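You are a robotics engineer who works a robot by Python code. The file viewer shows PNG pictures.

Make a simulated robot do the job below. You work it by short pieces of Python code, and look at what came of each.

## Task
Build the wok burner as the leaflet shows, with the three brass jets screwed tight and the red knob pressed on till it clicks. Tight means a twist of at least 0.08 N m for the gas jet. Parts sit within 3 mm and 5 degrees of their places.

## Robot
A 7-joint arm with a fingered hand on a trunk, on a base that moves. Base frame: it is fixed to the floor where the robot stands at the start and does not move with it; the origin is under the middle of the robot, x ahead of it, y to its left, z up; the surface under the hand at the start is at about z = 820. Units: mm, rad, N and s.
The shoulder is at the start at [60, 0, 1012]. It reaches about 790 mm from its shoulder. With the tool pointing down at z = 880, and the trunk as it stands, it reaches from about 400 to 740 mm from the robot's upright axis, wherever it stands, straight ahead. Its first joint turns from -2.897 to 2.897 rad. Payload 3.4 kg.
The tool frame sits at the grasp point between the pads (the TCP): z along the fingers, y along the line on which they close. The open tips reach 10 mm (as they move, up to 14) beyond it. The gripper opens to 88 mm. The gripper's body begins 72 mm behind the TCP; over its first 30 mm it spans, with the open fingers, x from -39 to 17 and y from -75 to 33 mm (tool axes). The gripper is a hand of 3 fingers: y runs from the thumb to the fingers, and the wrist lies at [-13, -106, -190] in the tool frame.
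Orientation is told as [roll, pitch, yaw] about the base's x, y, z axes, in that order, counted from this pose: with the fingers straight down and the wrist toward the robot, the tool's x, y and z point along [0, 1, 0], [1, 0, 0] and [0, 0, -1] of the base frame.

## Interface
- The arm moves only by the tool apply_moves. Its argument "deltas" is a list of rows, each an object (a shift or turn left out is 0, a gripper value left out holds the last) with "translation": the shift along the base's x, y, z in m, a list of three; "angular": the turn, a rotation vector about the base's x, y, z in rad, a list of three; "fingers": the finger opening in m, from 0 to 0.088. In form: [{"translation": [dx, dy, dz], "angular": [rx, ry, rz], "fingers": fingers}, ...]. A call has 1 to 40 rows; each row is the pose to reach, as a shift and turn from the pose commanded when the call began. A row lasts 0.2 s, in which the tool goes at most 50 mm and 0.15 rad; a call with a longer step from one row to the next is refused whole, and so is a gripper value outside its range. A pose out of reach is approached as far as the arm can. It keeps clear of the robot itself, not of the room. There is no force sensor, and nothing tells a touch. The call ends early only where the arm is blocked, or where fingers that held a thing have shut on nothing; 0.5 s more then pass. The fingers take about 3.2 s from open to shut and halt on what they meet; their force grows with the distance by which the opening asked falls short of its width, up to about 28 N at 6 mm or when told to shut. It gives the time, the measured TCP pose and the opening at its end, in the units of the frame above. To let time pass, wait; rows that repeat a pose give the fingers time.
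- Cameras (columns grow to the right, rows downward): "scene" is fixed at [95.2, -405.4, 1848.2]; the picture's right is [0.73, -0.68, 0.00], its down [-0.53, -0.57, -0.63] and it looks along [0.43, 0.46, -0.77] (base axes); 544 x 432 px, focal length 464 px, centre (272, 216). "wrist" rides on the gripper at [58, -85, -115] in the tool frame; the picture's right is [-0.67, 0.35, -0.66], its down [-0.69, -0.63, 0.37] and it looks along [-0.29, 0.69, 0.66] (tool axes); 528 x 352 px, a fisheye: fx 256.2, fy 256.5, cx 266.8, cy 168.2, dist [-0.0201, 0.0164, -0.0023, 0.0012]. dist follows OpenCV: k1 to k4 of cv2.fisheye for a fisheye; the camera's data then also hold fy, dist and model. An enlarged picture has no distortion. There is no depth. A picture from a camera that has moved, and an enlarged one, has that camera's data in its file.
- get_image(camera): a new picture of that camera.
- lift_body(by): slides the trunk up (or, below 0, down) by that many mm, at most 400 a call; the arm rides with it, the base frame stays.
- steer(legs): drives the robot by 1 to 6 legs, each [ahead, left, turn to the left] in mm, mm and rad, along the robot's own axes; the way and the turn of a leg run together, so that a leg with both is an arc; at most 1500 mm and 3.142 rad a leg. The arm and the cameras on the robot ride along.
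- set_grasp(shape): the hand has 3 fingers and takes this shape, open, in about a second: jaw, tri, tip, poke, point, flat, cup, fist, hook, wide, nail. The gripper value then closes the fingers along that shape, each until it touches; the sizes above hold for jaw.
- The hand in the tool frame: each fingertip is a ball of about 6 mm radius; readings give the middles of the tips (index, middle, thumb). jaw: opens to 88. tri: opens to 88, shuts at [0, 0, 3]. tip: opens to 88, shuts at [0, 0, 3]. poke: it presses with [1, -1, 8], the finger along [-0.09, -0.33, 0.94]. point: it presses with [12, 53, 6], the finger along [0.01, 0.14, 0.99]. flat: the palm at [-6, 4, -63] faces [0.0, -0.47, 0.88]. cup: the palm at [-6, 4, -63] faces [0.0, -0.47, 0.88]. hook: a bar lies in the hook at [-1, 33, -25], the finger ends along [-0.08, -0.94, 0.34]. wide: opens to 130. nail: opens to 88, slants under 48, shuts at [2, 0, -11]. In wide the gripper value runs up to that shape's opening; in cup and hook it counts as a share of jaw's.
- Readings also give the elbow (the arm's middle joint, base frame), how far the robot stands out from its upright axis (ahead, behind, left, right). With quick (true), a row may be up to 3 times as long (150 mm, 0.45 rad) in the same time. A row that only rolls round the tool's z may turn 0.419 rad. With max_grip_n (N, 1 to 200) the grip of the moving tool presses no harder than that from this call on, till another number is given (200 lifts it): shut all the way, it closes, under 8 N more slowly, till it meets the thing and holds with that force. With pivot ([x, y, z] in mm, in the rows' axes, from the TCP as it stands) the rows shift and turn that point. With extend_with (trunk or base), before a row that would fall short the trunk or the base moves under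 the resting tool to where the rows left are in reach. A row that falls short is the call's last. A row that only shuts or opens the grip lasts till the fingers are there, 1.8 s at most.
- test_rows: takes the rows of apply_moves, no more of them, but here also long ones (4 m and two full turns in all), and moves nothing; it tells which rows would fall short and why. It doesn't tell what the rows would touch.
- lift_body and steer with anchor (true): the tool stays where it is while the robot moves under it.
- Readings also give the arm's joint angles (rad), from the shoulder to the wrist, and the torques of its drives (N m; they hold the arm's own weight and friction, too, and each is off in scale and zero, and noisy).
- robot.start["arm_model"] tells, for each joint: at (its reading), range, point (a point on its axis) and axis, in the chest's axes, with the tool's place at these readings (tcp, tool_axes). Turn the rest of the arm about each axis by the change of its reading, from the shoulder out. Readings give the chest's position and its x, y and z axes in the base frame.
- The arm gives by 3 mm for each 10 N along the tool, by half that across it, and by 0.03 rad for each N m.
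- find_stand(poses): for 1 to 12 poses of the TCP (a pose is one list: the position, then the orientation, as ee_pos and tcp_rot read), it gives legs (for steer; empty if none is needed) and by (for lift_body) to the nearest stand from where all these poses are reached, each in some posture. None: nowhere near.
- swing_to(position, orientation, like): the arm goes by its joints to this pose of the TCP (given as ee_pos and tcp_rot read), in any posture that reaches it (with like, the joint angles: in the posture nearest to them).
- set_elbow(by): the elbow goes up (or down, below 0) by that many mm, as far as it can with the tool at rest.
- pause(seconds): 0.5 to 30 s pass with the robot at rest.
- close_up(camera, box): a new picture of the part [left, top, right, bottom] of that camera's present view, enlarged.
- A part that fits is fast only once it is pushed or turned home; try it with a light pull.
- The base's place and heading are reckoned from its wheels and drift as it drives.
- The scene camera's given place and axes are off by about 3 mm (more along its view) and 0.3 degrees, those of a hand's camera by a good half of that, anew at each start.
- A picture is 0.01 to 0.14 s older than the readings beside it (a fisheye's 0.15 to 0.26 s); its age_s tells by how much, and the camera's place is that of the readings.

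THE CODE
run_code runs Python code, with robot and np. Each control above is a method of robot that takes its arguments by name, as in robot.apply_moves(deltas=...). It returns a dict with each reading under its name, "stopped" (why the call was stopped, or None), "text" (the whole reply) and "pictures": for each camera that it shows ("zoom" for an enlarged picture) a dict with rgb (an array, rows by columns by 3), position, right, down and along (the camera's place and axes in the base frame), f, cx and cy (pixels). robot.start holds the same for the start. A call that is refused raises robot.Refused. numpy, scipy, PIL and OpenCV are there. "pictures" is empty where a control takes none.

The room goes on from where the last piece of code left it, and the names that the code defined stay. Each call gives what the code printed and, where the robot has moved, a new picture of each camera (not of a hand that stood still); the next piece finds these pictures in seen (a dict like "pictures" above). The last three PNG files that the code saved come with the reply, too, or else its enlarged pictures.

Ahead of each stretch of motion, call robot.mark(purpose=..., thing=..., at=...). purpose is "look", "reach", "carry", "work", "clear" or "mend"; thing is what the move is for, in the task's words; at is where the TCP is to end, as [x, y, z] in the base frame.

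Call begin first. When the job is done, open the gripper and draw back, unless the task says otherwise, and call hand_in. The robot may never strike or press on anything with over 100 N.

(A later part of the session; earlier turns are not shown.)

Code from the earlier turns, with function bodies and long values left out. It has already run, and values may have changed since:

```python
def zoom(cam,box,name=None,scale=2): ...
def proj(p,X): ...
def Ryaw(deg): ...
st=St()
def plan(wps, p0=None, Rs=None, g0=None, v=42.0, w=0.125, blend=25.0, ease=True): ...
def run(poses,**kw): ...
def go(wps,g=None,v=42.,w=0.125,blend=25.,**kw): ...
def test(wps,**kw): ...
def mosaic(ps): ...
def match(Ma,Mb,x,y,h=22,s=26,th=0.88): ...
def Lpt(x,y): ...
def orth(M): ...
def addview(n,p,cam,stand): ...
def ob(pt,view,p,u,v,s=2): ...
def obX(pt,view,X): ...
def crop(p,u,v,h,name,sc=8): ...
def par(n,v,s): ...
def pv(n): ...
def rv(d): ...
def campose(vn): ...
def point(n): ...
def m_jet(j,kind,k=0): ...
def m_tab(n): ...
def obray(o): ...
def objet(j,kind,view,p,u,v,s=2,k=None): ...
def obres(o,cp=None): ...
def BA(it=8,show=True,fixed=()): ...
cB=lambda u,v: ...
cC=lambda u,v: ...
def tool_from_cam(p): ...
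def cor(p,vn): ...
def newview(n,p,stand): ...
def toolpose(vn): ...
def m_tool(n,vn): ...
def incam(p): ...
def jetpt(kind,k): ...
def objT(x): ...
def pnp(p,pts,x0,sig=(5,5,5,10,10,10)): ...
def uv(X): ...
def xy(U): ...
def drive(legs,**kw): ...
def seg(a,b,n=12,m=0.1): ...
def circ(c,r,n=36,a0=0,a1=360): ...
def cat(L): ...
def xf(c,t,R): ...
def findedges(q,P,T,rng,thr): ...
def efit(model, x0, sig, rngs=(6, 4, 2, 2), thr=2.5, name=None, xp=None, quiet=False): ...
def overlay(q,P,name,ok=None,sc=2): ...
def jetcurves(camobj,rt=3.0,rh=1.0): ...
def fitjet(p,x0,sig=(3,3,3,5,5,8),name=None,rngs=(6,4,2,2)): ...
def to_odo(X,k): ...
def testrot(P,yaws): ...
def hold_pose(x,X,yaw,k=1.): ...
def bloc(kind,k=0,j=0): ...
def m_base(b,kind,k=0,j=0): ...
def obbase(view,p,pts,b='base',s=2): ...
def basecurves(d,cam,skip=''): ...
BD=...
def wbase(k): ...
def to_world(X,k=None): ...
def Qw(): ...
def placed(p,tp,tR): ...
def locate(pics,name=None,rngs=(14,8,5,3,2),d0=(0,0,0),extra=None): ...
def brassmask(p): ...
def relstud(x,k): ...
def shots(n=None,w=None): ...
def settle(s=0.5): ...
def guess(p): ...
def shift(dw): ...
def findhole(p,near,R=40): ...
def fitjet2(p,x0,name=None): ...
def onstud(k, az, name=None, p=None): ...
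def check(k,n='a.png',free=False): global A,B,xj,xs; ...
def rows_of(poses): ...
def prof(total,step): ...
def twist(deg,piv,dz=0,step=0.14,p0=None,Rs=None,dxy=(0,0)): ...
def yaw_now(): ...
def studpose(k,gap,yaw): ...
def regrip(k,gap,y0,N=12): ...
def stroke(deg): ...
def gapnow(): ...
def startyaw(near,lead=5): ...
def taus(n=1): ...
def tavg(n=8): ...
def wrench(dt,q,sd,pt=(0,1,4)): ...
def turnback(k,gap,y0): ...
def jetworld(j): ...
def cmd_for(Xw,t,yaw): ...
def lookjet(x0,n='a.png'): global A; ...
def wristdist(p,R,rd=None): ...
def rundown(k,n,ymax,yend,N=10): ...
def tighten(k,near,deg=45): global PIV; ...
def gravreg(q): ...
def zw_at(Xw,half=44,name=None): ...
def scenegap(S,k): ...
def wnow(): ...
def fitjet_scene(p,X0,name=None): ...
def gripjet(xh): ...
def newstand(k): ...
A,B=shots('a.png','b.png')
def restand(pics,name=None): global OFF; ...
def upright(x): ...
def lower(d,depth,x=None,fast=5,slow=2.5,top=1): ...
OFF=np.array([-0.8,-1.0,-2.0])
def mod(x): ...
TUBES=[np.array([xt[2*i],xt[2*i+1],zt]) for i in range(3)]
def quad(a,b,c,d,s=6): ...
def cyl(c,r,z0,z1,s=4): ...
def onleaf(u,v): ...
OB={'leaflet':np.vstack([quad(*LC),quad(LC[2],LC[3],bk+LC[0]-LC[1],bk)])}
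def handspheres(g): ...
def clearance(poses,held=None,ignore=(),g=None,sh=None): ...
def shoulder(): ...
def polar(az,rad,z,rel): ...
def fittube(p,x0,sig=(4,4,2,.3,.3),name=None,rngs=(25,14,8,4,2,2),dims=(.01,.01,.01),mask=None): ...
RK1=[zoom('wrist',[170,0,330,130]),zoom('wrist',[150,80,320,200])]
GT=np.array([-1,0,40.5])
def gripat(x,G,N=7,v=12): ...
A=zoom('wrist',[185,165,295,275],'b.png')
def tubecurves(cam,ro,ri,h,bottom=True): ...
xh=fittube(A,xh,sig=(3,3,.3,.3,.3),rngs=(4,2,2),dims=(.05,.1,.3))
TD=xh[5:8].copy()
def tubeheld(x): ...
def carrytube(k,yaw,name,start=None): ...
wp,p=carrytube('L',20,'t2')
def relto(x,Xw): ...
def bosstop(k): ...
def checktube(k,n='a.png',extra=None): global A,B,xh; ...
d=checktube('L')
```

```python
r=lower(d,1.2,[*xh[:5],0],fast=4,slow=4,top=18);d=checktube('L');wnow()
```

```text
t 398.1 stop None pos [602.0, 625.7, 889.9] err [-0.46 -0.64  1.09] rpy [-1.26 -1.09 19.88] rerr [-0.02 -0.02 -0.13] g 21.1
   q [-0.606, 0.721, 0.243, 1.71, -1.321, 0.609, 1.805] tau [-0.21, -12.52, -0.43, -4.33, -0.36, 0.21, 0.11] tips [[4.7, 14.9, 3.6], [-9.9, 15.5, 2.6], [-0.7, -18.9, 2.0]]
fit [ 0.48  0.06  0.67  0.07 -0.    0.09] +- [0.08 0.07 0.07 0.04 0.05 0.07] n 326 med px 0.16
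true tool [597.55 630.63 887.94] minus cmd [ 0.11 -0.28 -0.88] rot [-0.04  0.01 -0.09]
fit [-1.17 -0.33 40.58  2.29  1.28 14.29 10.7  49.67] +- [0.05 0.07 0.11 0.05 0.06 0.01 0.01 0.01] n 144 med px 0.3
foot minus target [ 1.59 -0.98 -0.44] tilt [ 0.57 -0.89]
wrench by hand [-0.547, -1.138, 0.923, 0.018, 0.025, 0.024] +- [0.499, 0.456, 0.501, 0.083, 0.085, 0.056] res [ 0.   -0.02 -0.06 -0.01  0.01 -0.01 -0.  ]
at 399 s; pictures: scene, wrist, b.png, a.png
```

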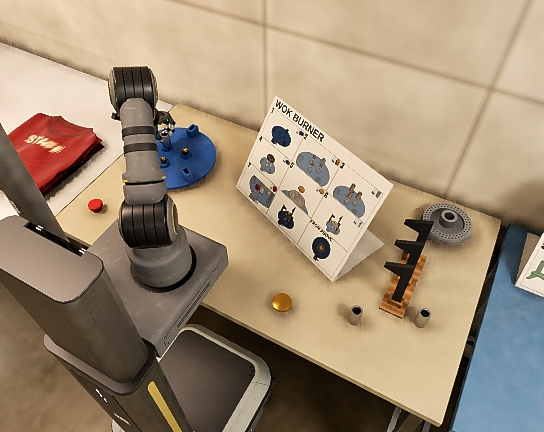

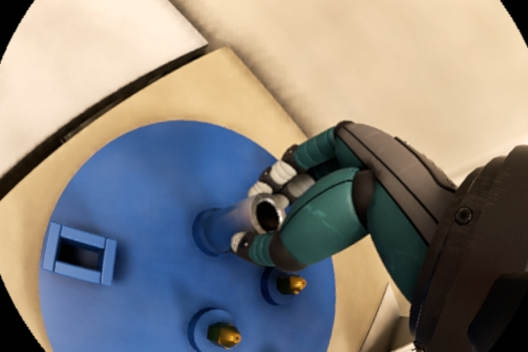

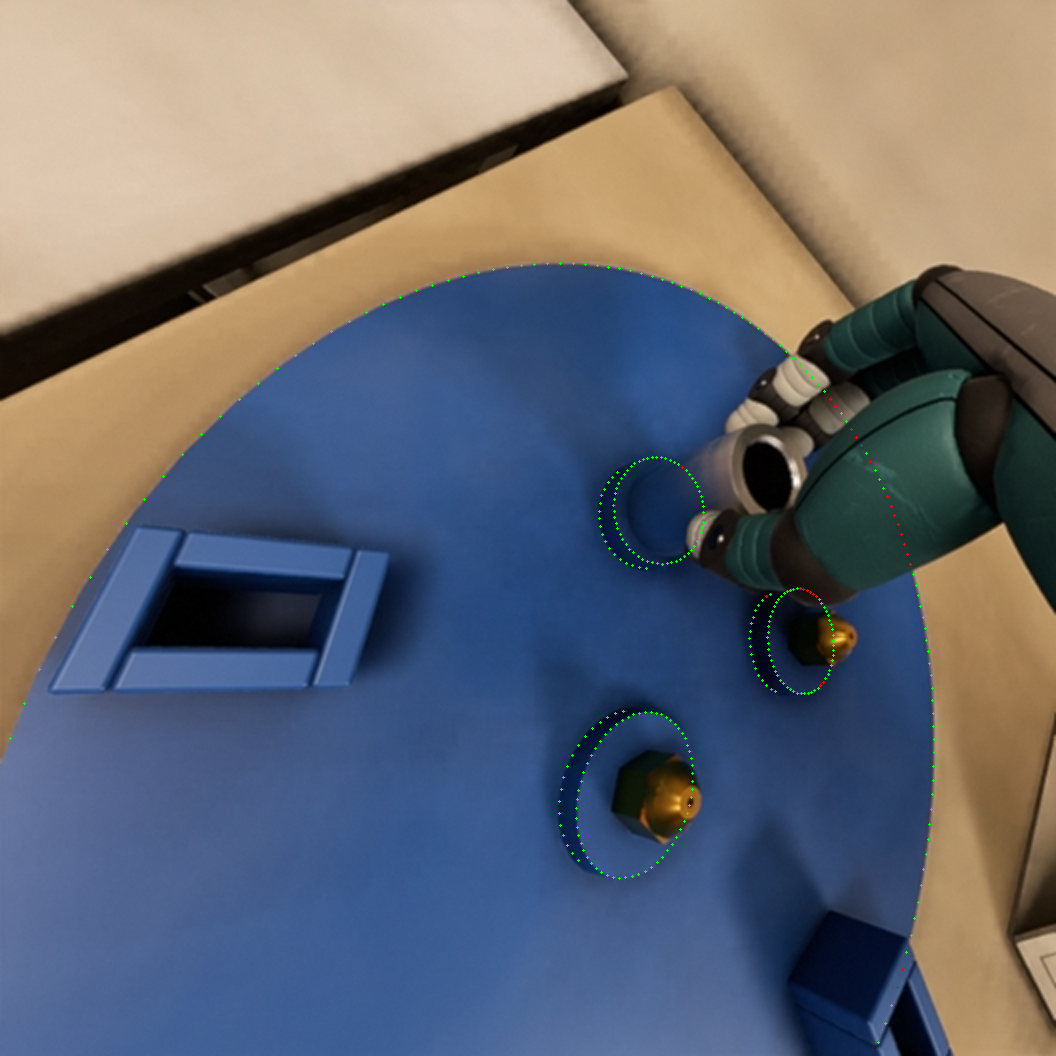

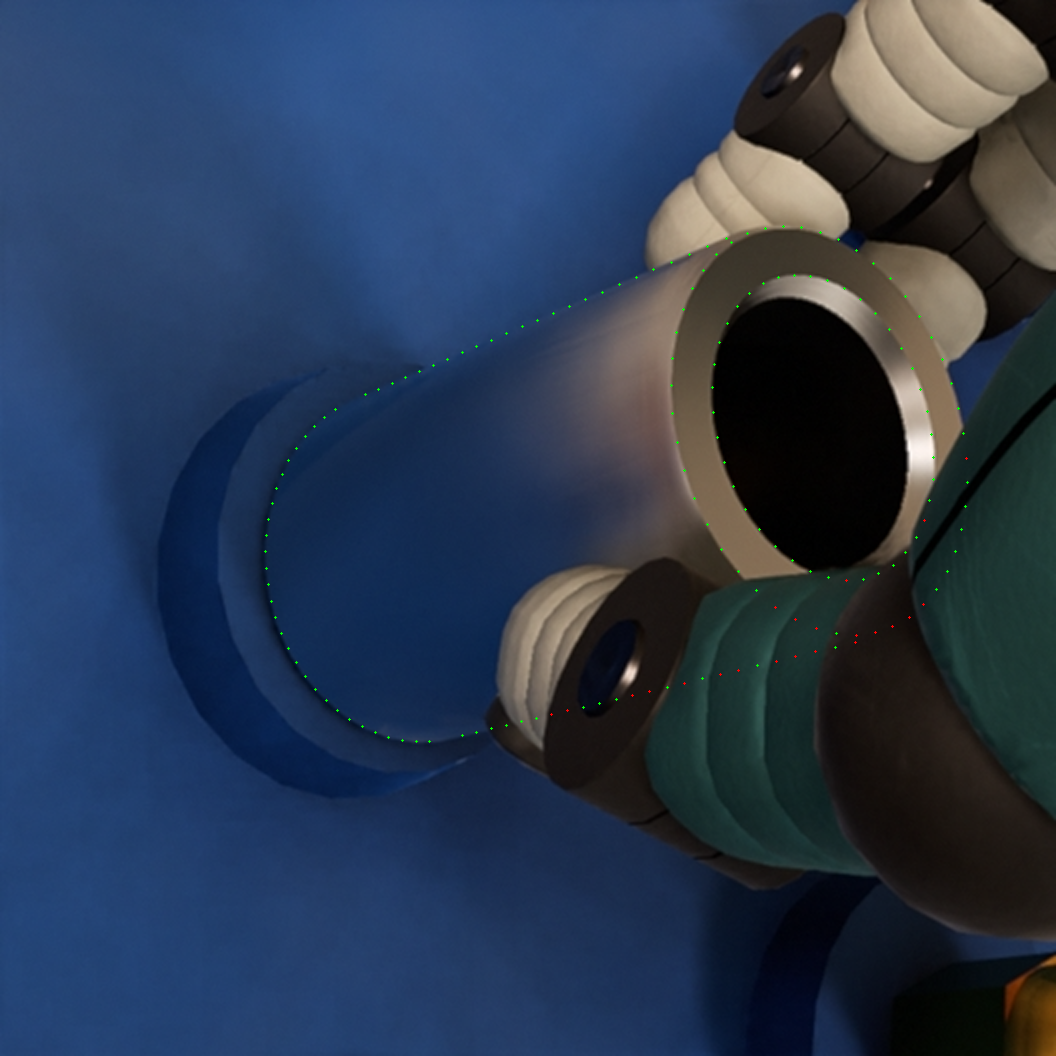

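```python
r=run([(shift([-1.0,0.9,0]),st.R,None),(shift([-1.5,1.3,-0.5]),st.R,None),(shift([-1.5,1.3,-1.6]),st.R,None)]);d=checktube('L');wnow()
```

```text
t 399.6 stop None pos [601.3, 625.5, 889.1] err [ 0.33 -2.15  1.89] rpy [-1.26 -1.2  19.82] rerr [ 0.01 -0.13 -0.19] g 21.0
   q [-0.609, 0.726, 0.243, 1.705, -1.321, 0.613, 1.808] tau [-0.99, -10.87, 0.45, -3.55, -0.12, -0.12, 0.15] tips [[4.7, 14.9, 3.6], [-9.9, 15.5, 2.6], [0.0, -19.3, 3.2]]
fit [0.45 0.29 0.69 0.01 0.07 0.06] +- [0.08 0.06 0.07 0.04 0.05 0.07] n 332 med px 0.17
true tool [596.68 631.39 887.41] minus cmd [ 0.74 -0.82  0.19] rot [-0.01 -0.02 -0.13]
fit [-1.8  -0.33 40.03  1.34  1.2  14.29 10.7  49.67] +- [0.05 0.06 0.11 0.05 0.06 0.01 0.01 0.01] n 138 med px 0.27
foot minus target [ 0.96 -0.78 -0.41] tilt [ 0.13 -0.05]
wrench by hand [-0.594, 1.324, -2.78, -0.034, 0.007, -0.004] +- [0.498, 0.456, 0.499, 0.083, 0.085, 0.056] res [ 0.02  0.06  0.07 -0.07  0.01  0.01 -0.  ]
at 400 s; pictures: scene, wrist, b.png, a.png
```

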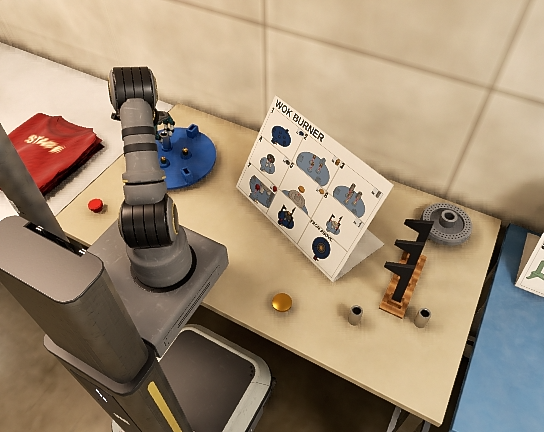

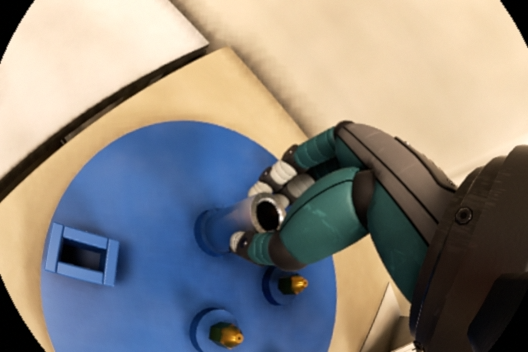

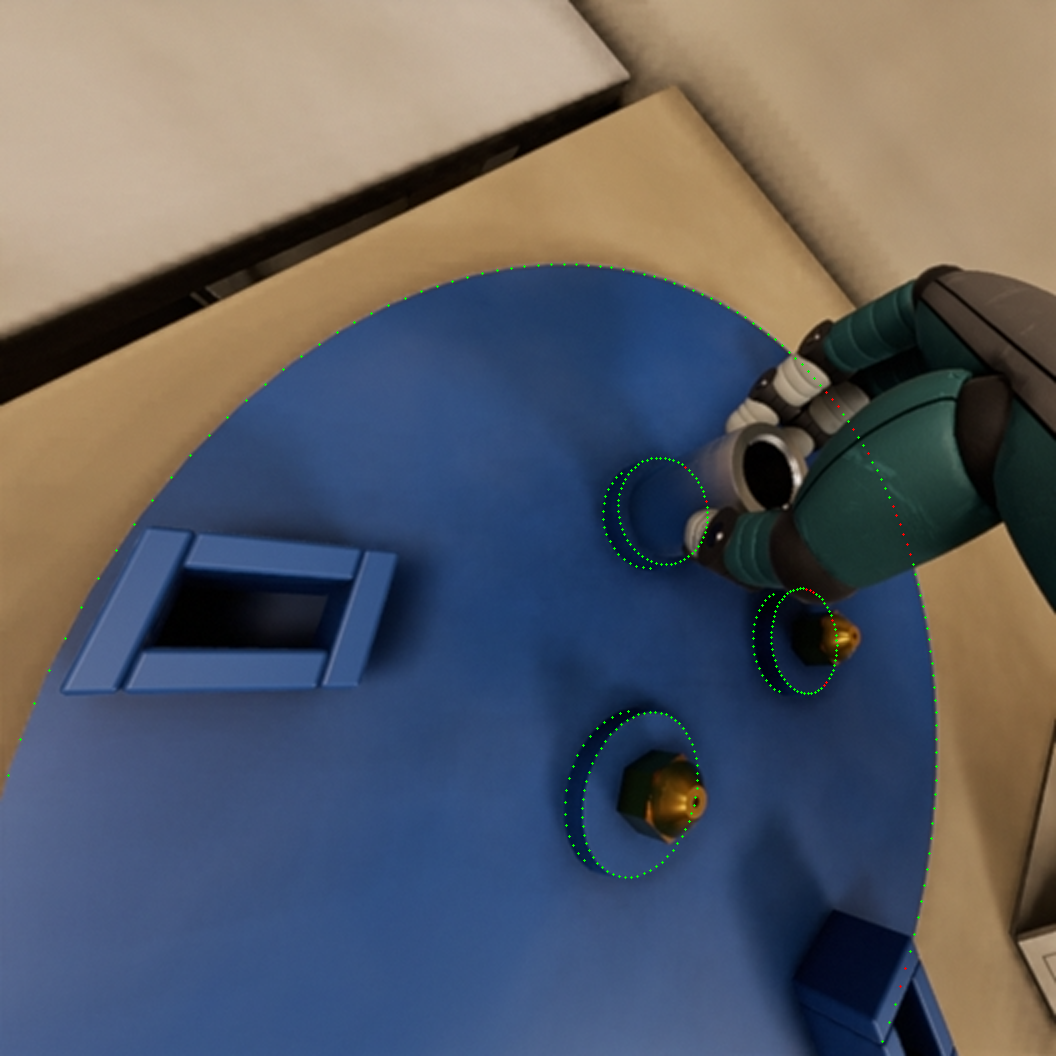

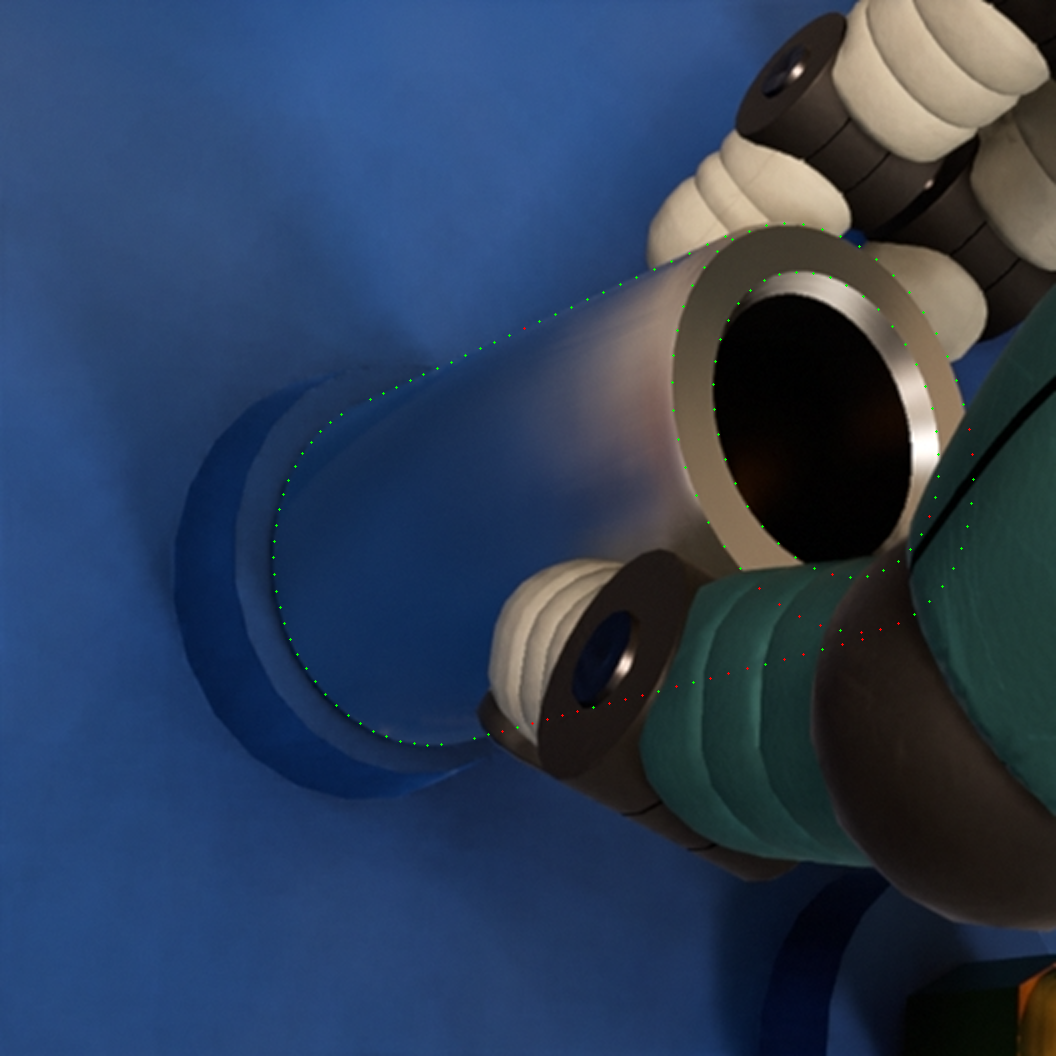

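```python
OFF=np.array([0,-0.5,-1.7]);TD=TD*(1-0.4/155)
def placedtube(k,name):
    OB.pop(name,None);OB['tube'+k]=cyl(bosstop(k),14.7,848,898)
def release(g,thing,up=50):
    robot.mark(purpose='clear',thing=thing,at=(st.p+[0,0,up]).tolist());return run([(st.p,st.R,g)])
def reachtube(i,yaw,via=None,dry=False):
    global xh,A
    p,R=cmd_for(TUBES[i],GT+[0,0,36],yaw);y0=yaw_now()
    wp=[(st.p+[0,0,45],None,None),polar(42,415,1000,y0-5-42),polar(10,355,1050,y0*.5+yaw*.2-10),polar(-22,350,1050,yaw*.5+22)]+(via or [polar(-46,395,995,yaw*.9+46)])+[(p+[0,0,35],R,None),(p,R,None)]
    clearance(plan(wp+[(p-[0,0,36],R,None)],blend=28),g=46);test(wp+[(p-[0,0,36],R,None)],blend=28)
    if dry: return
    robot.mark(purpose='reach',thing='steel tube',at=(p-[0,0,36]).tolist())
    r=go(wp,blend=28,g=46);settle();A=zoom('wrist',[170,175,280,285]);xh=fittube(A,[*(GT+[0,0,36]),0,0],name='a.png')
r=release(46,'steel tube');placedtube('L','t2')
reachtube(0,-20)
```

```text
t 401.5 stop None pos [600.5, 627.3, 888.4] err [-0.47 -0.35  1.19] rpy [-1.26 -1.09 19.82] rerr [-0.02 -0.02 -0.19] g 45.3
   q [-0.611, 0.728, 0.243, 1.705, -1.323, 0.611, 1.812] tau [0.05, -12.94, 0.07, -4.18, -0.28, 0.18, 0.1] tips [[4.8, 28.6, 2.3], [-9.2, 28.9, 2.7], [-0.7, -29.8, 2.7]]
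rows 26 wrist dist 267 428 {'sup1': (32, 22, 2), 't1': (9, 25, 10), 'burner': (28, 0, 10), 'tubeL': (8, 0, 0)}
26 rows every row is in reach
fingertips at the last pose, as now bent (base frame): [[616.0, -168.0, 857.0], [611.0, -182.0, 857.0], [558.0, -153.0, 857.0]]
t 407.5 stop None pos [585.6, -163.2, 897.4] err [-1.4  -1.12  1.08] rpy [ -0.06  -0.23 -19.82] rerr [-0.13 -0.2   0.18] g 45.5
   q [-0.946, -0.792, -2.231, 1.97, -0.471, 0.201, -0.496] tau [-0.51, 9.28, 2.6, -3.01, 0.06, -0.35, 0.15] tips [[4.8, 28.6, 2.3], [-9.2, 28.9, 2.7], [-0.7, -29.8, 2.7]]
fit [ 0.06 -0.24 77.3   0.35  0.37 14.26 10.67 49.54] +- [0.05 0.06 0.13 0.04 0.04 0.01 0.01 0.01] n 165 med px 0.13
at 408 s; pictures: scene, wrist, a.png
```

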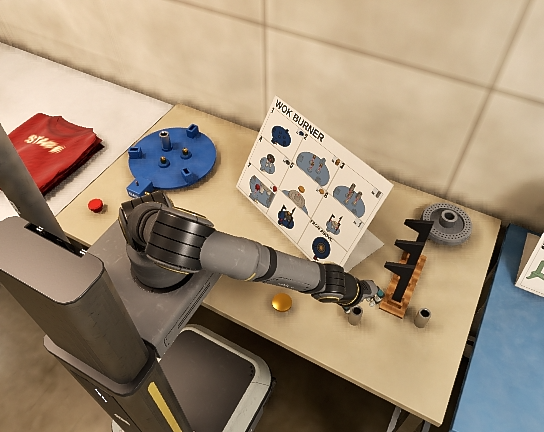

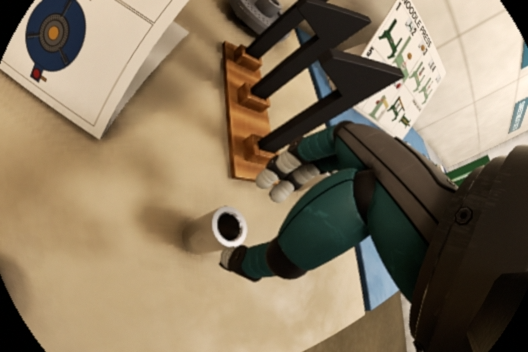

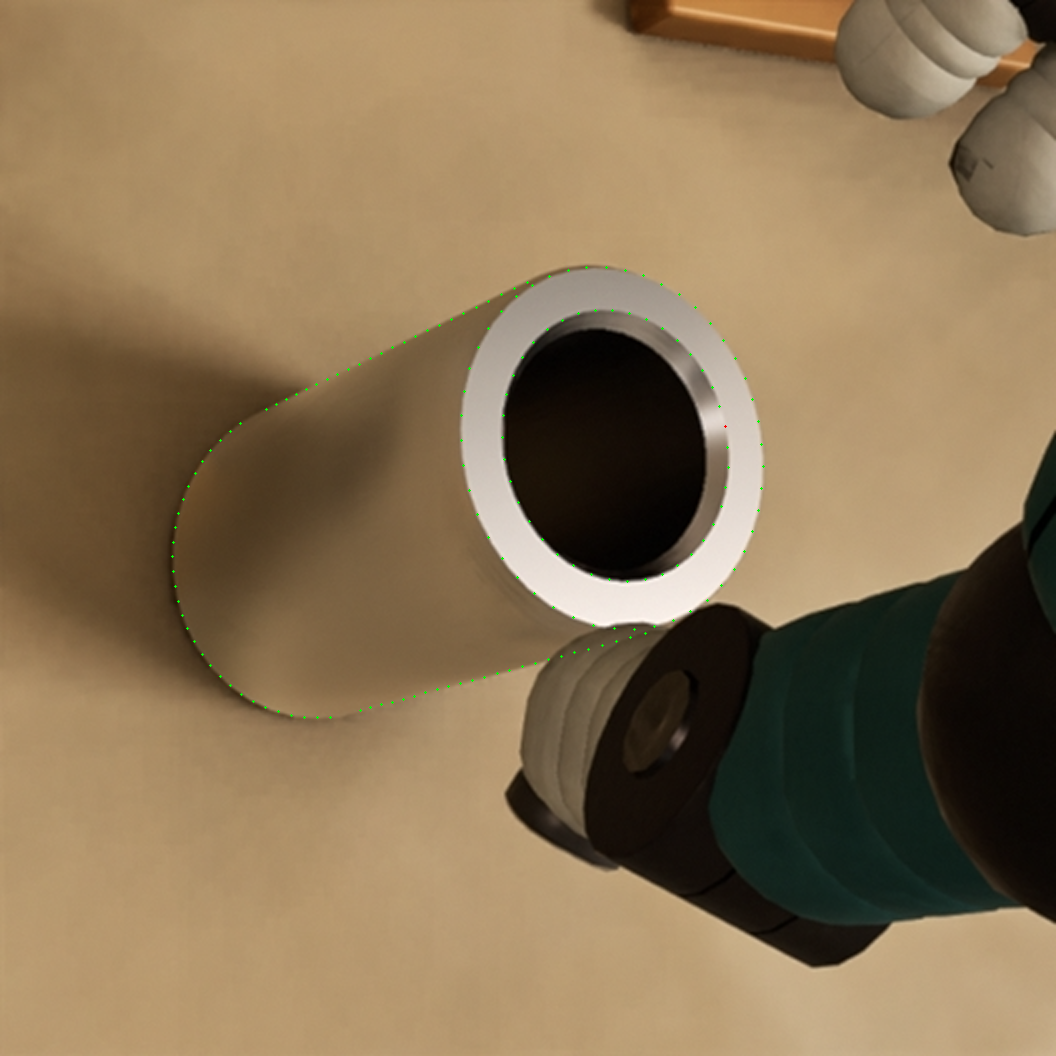

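```python
RK2=[zoom('wrist',[290,20,410,140],'c.png'),zoom('wrist',[205,0,405,190]),zoom('wrist',[205,70,325,190]),zoom('wrist',[215,0,375,100])];RK2pose=guess(RK2[0]);RK2x=xh.copy()
r=gripat(xh,GT)
A=zoom('wrist',[185,165,295,275]);xh=fittube(A,[*GT,0,0],sig=(3,3,1,3,3),rngs=(14,8,4,2,2))
assert 18<r['gripper_width']<28 and np.abs(xh[3:5]).max()<4
wp,p=carrytube('R',15,'t1',start=[polar(-45,390,1015,32)])
robot.mark(purpose='carry',thing='steel tube',at=(p-[0,0,27]).tolist())
r=go(wp,blend=28,max_grip_n=10);d=checktube('R')
```

```text
t 409.7 stop None pos [585.9, -160.4, 860.2] err [-1.24  0.6   0.68] rpy [ -0.06  -0.23 -19.82] rerr [-0.13 -0.2   0.18] g 45.5
   q [-1.023, -0.86, -2.335, 1.96, -0.506, 0.112, -0.494] tau [0.07, 9.77, 3.09, -3.14, 0.06, -0.22, 0.11] tips [[4.8, 28.6, 2.3], [-9.2, 28.9, 2.7], [-0.7, -29.8, 2.7]]
t 411.5 stop None pos [586.5, -161.6, 860.7] err [-0.64 -0.6   1.18] rpy [ -0.06  -0.23 -19.94] rerr [-0.13 -0.2   0.06] g 22.1
   q [-1.023, -0.86, -2.334, 1.958, -0.504, 0.113, -0.494] tau [0.18, 9.29, 2.87, -2.98, -0.02, -0.26, 0.08] tips [[4.9, 15.9, 3.6], [-8.2, 16.1, 3.9], [-0.1, -19.2, 2.0]]
fit [-3.75  2.83 46.61  1.75  2.83 14.26 10.67 49.54] +- [0.06 0.09 0.16 0.08 0.09 0.01 0.01 0.01] n 116 med px 0.48
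rows 24 wrist dist 270 385 {'sup1': (40, 2, 2), 'burner': (-1, 23, 23), 'tubeL': (42, 23, 24)}
24 rows every row is in reach
fingertips at the last pose, as now bent (base frame): [[634.0, 567.0, 920.0], [638.0, 554.0, 919.0], [602.0, 553.0, 921.0]]
t 417.6 stop None pos [621.1, 558.7, 924.1] err [ 0.35 -0.58  0.75] rpy [ 0.11 -0.06 14.78] rerr [ 0.13 -0.03 -0.22] g 20.1
   q [-0.45, 0.51, 0.267, 1.932, -1.288, 0.55, 1.798] tau [-0.46, -12.34, -0.16, -4.44, -0.41, 0.1, 0.16] tips [[4.7, 15.1, 3.3], [-9.7, 15.8, 3.2], [0.1, -18.8, 2.4]]
fit [ 0.42  0.61 -0.47 -0.02  0.02 -0.05] +- [0.09 0.1  0.08 0.04 0.06 0.06] n 314 med px 0.14
true tool [616.56 564.11 920.99] minus cmd [ 0.32  0.11 -2.35] rot [ 0.19  0.06 -0.12]
fit [-4.84  3.67 50.07  2.64  4.62 14.26 10.67 49.54] +- [0.07 0.08 0.16 0.09 0.12 0.01 0.01 0.01] n 115 med px 0.5
foot minus target [ 1.36 -0.06 23.08] tilt [ 5.21 -1.51]
at 418 s; pictures: scene, wrist, c.png, b.png, a.png
```

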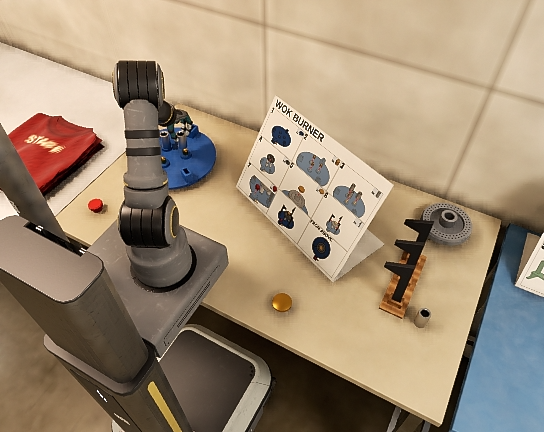

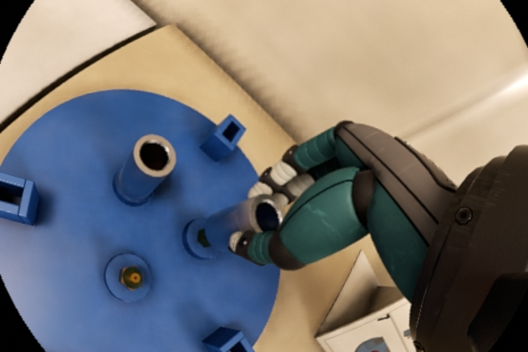

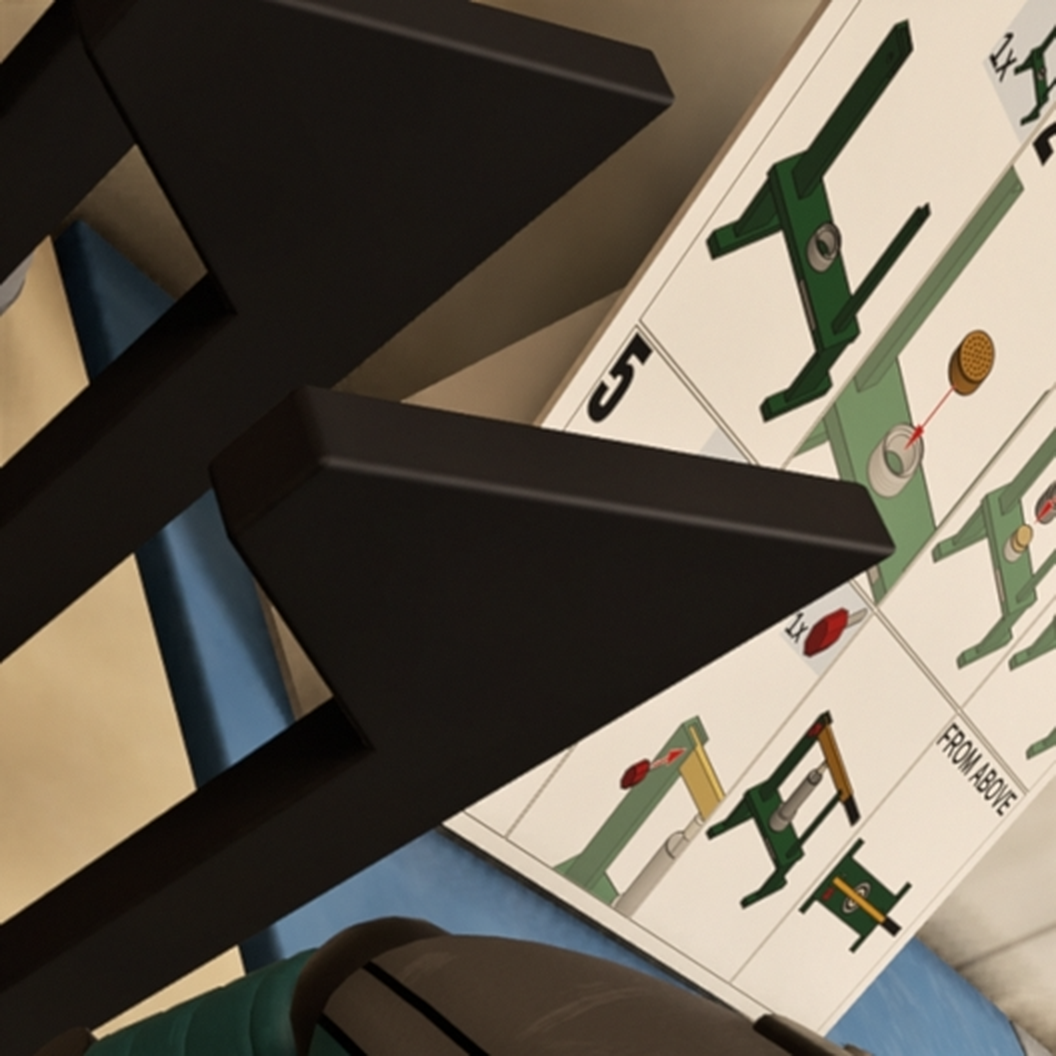

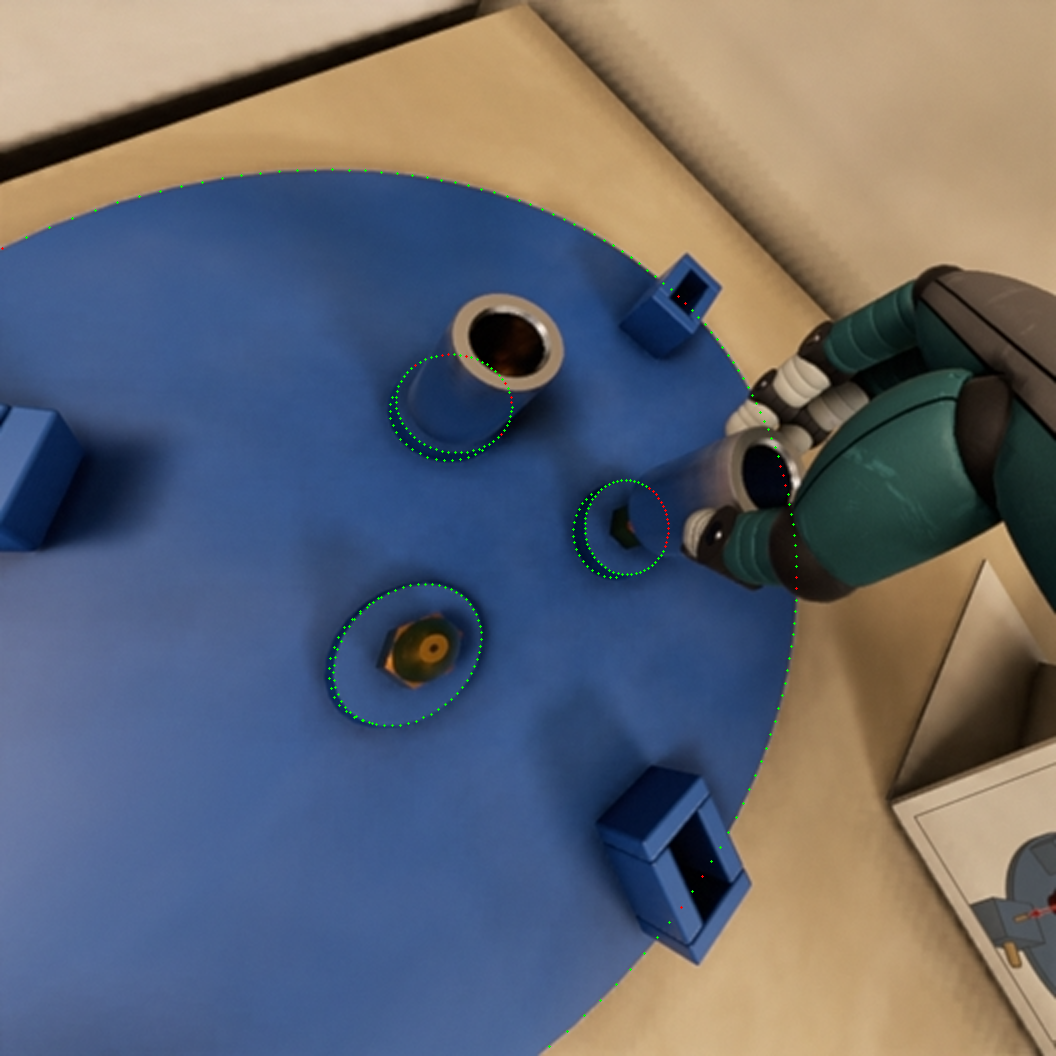

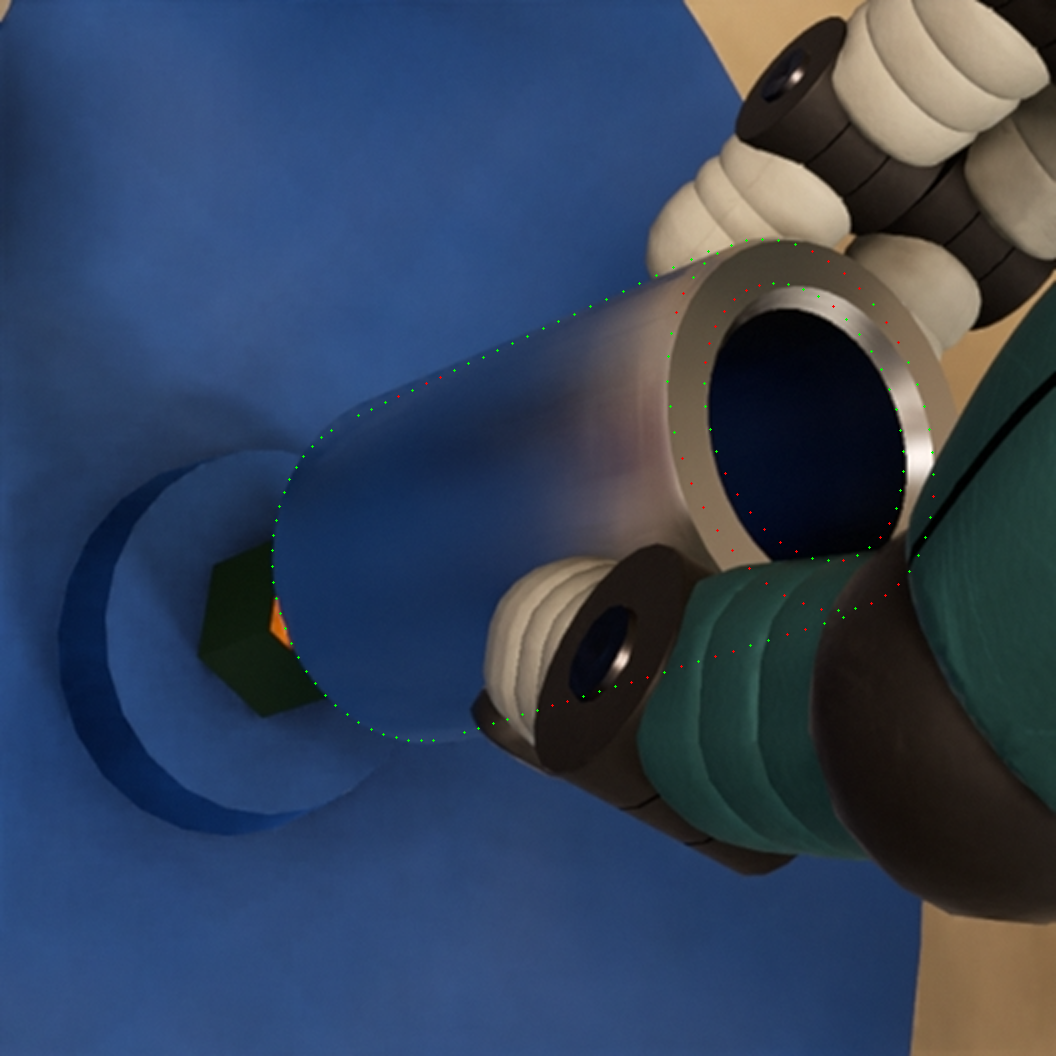

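```python
def tubecurves(cam,ro,ri,h,bottom=True):
    rs=ro+0.33;a=np.degrees(np.arctan2(cam[1],cam[0]));b=np.degrees(np.arccos(min(1,rs/np.hypot(cam[0],cam[1]))))
    L=[circ([0,0,h],ro,48),circ([0,0,h],ri,40),circ([0,0,h-1.2],ri-1.2,18,a+100,a+260)]
    if bottom: L.append(circ([0,0,0.2],rs,30,a-b+8,a+b-8))
    for s in(-1,1):
        e=rs*np.array([np.cos(np.radians(a+s*b)),np.sin(np.radians(a+s*b)),0]);L.append(seg(e,e+[0,0,h],24,0.04))
    return cat(L)
def score(items,tol=0.8,thr=2):
    s=0
    for q,P,T in items:
        m,n,ok=findedges(q,P,T,2,thr);e=np.abs(((proj(q,P)-m)*n).sum(1));s+=np.sum(ok*np.exp(-(e/tol)**2/2))
    return s
rng_=np.random.default_rng(0)
def fittube2(p,x0,spread=(1.2,1.2,0.4,1.2,1.2),name=None,n=14):
    q=incam(p)
    def mod(x):
        t,R=objT([*x[:5],0]);return [(q,*xf(tubecurves(R.T@(q['position']-t),*TD),t,R))]
    C=[efit(mod,np.array(x0[:5])+(i>0)*rng_.normal(size=5)*spread,(2,2,.1,2,2),rngs=(10,6,3),thr=2,quiet=True) for i in range(n)]
    x=max(C,key=lambda x:score(mod(x)));return efit(mod,x,(2,2,1,2,2),rngs=(3,2,2),thr=2,name=name)
xh=fittube2(A,[*GT,1,1],name='a.png');d=relto(xh,bosstop('R'))
def checktube(k,n='a.png',extra=None):
    global A,B,xh
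    settle();A=zoom('wrist',[180,165,295,280]);B=zoom('wrist',[60,50,370,352]);locate([B],extra=extra)
    xh=fittube2(A,xh,name=n);return relto(xh,bosstop(k))
def relax(d,k=0.7): return d-k*(st.off-OFF)
print(relax(d))
```

```text
fit [-2.02  0.2  41.05  1.9   0.12] +- [0.04 0.06 0.11 0.05 0.06] n 152 med px 0.33
foot minus target [-2.72  1.72 32.1 ] tilt [ 0.68 -1.99]
[-2.95  1.29 32.56]
at 418 s; pictures: a.png
```

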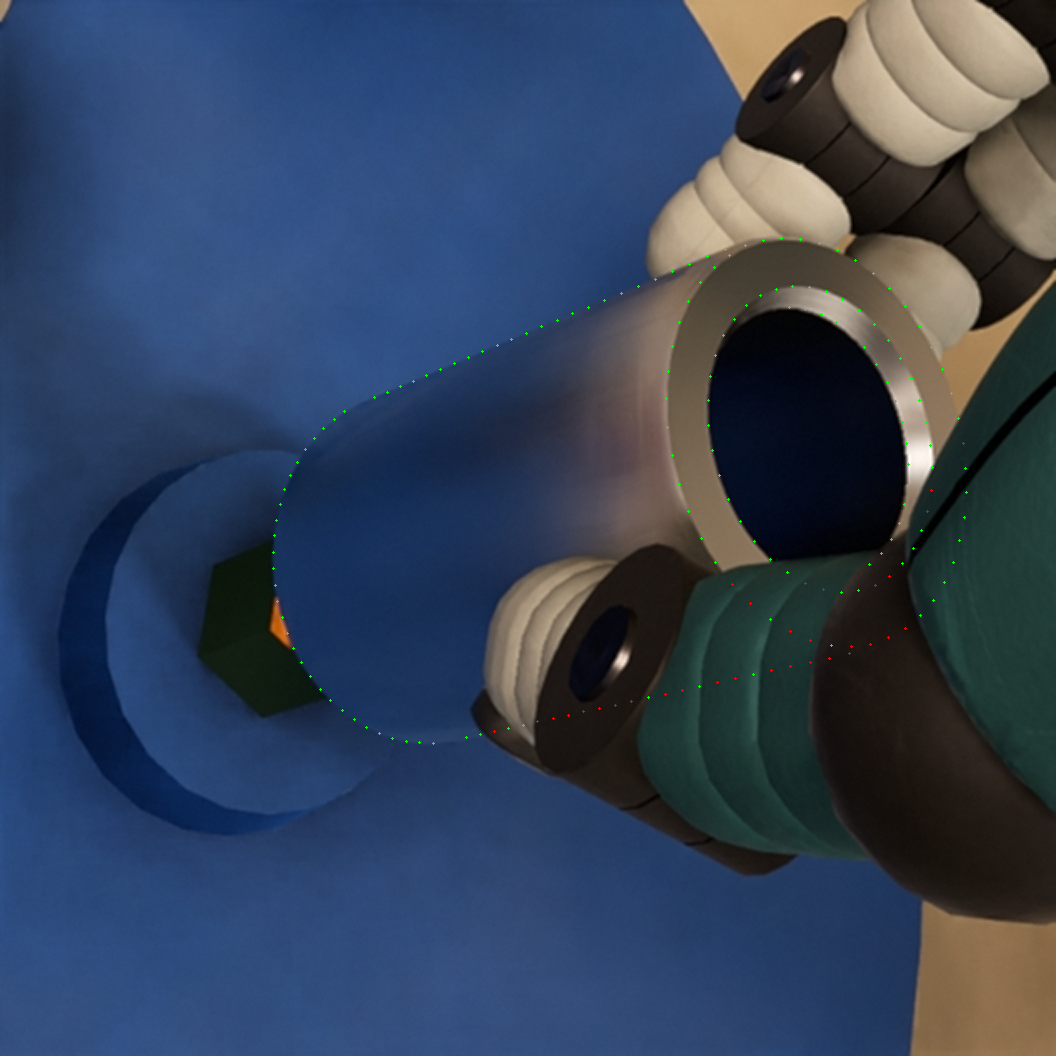

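```python
r=lower(relax(d),1.6,[*xh[:5],0],fast=4,slow=4,top=18);d=checktube('R');wnow()
```

```text
t 420.1 stop None pos [624.5, 558.8, 889.6] err [ 1.29 -0.6   0.51] rpy [-2.23 -0.4  14.78] rerr [-0.06 -0.3  -0.22] g 20.3
   q [-0.503, 0.613, 0.22, 1.897, -1.386, 0.564, 1.894] tau [-0.37, -11.58, -0.21, -3.92, -0.33, 0.05, 0.15] tips [[6.0, 16.4, 3.6], [-9.7, 15.8, 3.2], [0.7, -19.1, 2.8]]
fit [ 0.88 -0.01  0.58 -0.01  0.05  0.01] +- [0.05 0.08 0.07 0.04 0.05 0.06] n 309 med px 0.19
true tool [620.15 563.23 888.06] minus cmd [ 1.46 -0.9  -1.03] rot [-0.12 -0.21 -0.14]
fit [-1.01  0.16 40.78  2.49  0.61] +- [0.04 0.06 0.1  0.05 0.06] n 156 med px 0.33
foot minus target [ 1.24  0.17 -0.48] tilt [ 0.35 -0.13]
wrench by hand [-0.393, 0.098, 0.028, -0.005, 0.031, 0.002] +- [0.534, 0.417, 0.555, 0.081, 0.087, 0.054] res [ 0.05  0.02  0.03 -0.06  0.02 -0.   -0.01]
at 421 s; pictures: scene, wrist, a.png
```

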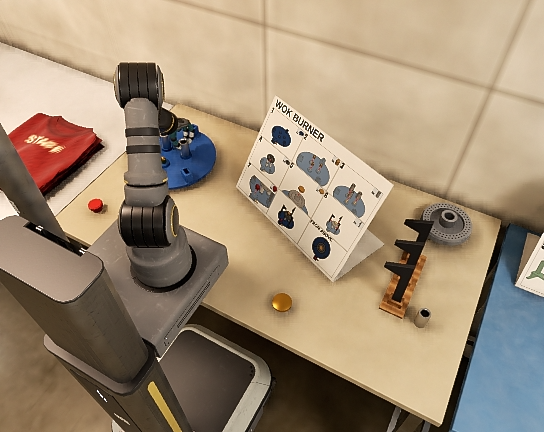

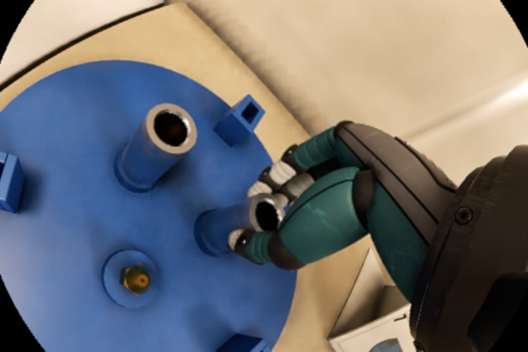

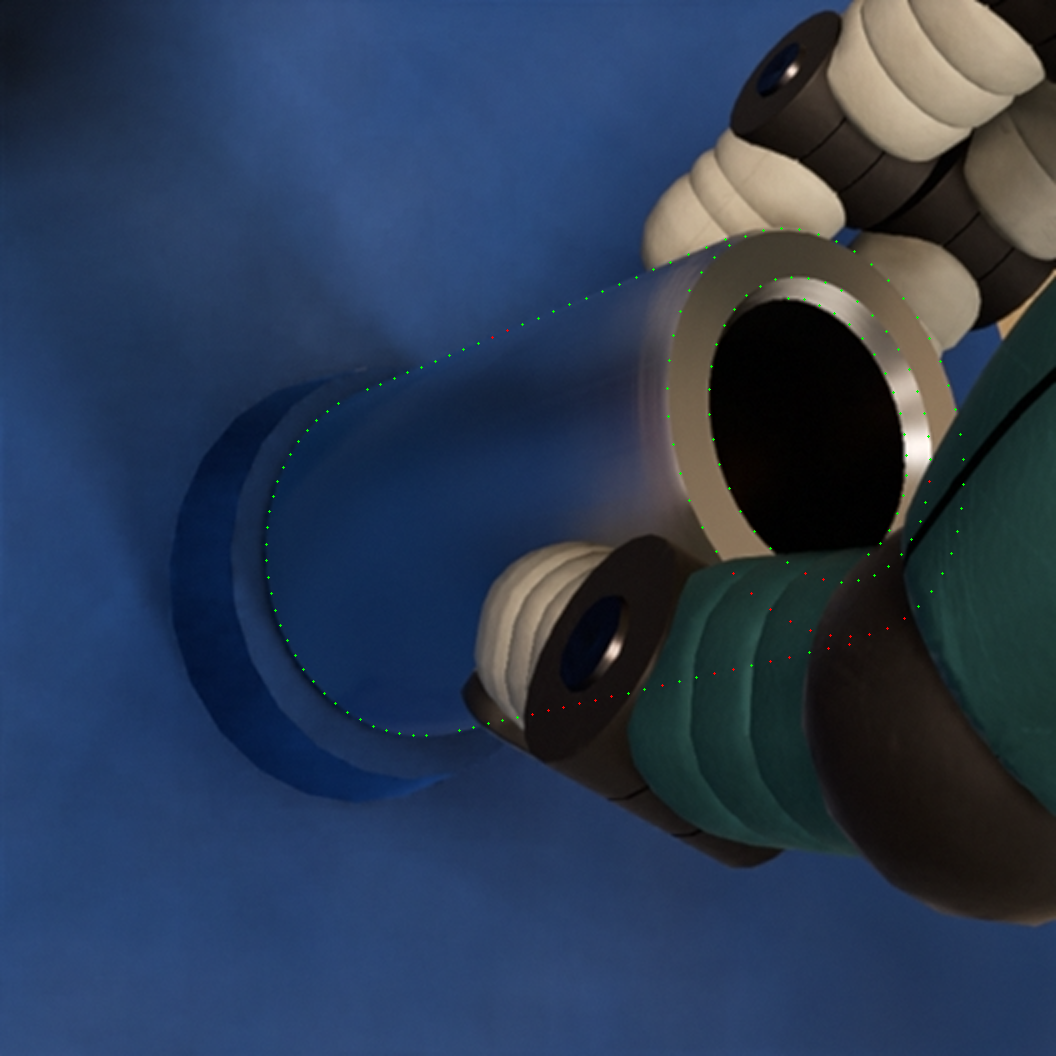

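```python
r=release(46,'steel tube');placedtube('R','t1')
def U(u,v,z): return to_odo(xy([u,v,z]),st.stand)
reachtube(2,-14,via=[(U(505,-290,1005),Ryaw(-11),None),(U(525,-450,960),Ryaw(-14),None)],dry=True)
```

```text
t 422.0 stop None pos [624.3, 558.6, 889.3] err [ 1.09 -0.8   0.21] rpy [-2.29 -0.46 14.78] rerr [-0.1  -0.37 -0.22] g 45.0
   q [-0.503, 0.613, 0.22, 1.897, -1.386, 0.564, 1.894] tau [-0.09, -11.76, -0.15, -3.79, -0.23, 0.2, 0.1] tips [[6.2, 28.2, 4.1], [-8.6, 29.1, 4.6], [-0.1, -29.7, 2.5]]
rows 28 wrist dist 268 538 {'sup1': (23, 22, 2), 't3': (9, 27, 10), 'burner': (30, 0, 0), 'tubeL': (52, 0, 0), 'tubeR': (9, 0, 5)}
28 rows every row is in reach
fingertips at the last pose, as now bent (base frame): [[725.0, -277.0, 856.0], [722.0, -292.0, 856.0], [667.0, -268.0, 857.0]]
at 422 s; pictures: scene, wrist
```

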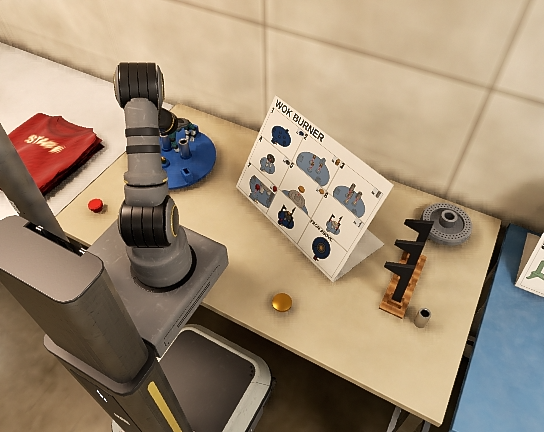

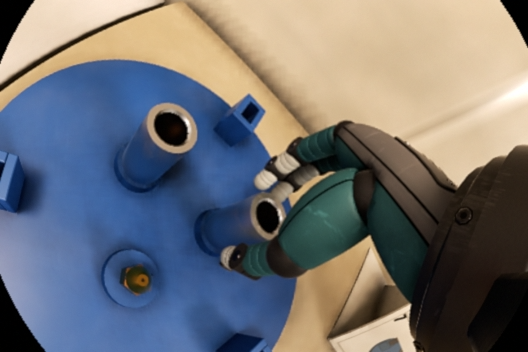

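```python
reachtube(2,-14,via=[(U(495,-290,1010),Ryaw(-11),None),(U(515,-470,960),Ryaw(-14),None)])
xh=fittube2(A,xh,name='a.png')
```

```text
rows 29 wrist dist 268 538 {'sup1': (33, 28, 16), 't3': (9, 28, 10), 'burner': (29, 0, 0), 'tubeL': (52, 0, 0), 'tubeR': (9, 0, 5)}
29 rows every row is in reach
fingertips at the last pose, as now bent (base frame): [[725.0, -277.0, 856.0], [722.0, -292.0, 856.0], [667.0, -268.0, 857.0]]
t 428.8 stop None pos [696.7, -275.3, 895.7] err [ 0.23 -0.63 -0.62] rpy [  0.11  -0.11 -14.09] rerr [ 0.08 -0.14 -0.09] g 44.7
   q [-1.361, -1.288, -2.185, 1.004, -0.581, 0.679, -0.644] tau [0.33, 14.35, 3.29, -2.94, 0.13, -0.3, 0.13] tips [[6.2, 28.2, 4.1], [-8.6, 29.1, 4.6], [-0.1, -29.7, 2.5]]
fit [-0.87  0.06 76.59  0.08  0.42 14.26 10.67 49.54] +- [0.05 0.06 0.13 0.04 0.04 0.01 0.01 0.01] n 182 med px 0.18
fit [-0.87  0.06 76.61  0.08  0.44] +- [0.04 0.05 0.11 0.04 0.04] n 182 med px 0.18
at 429 s; pictures: scene, wrist, a.png
```

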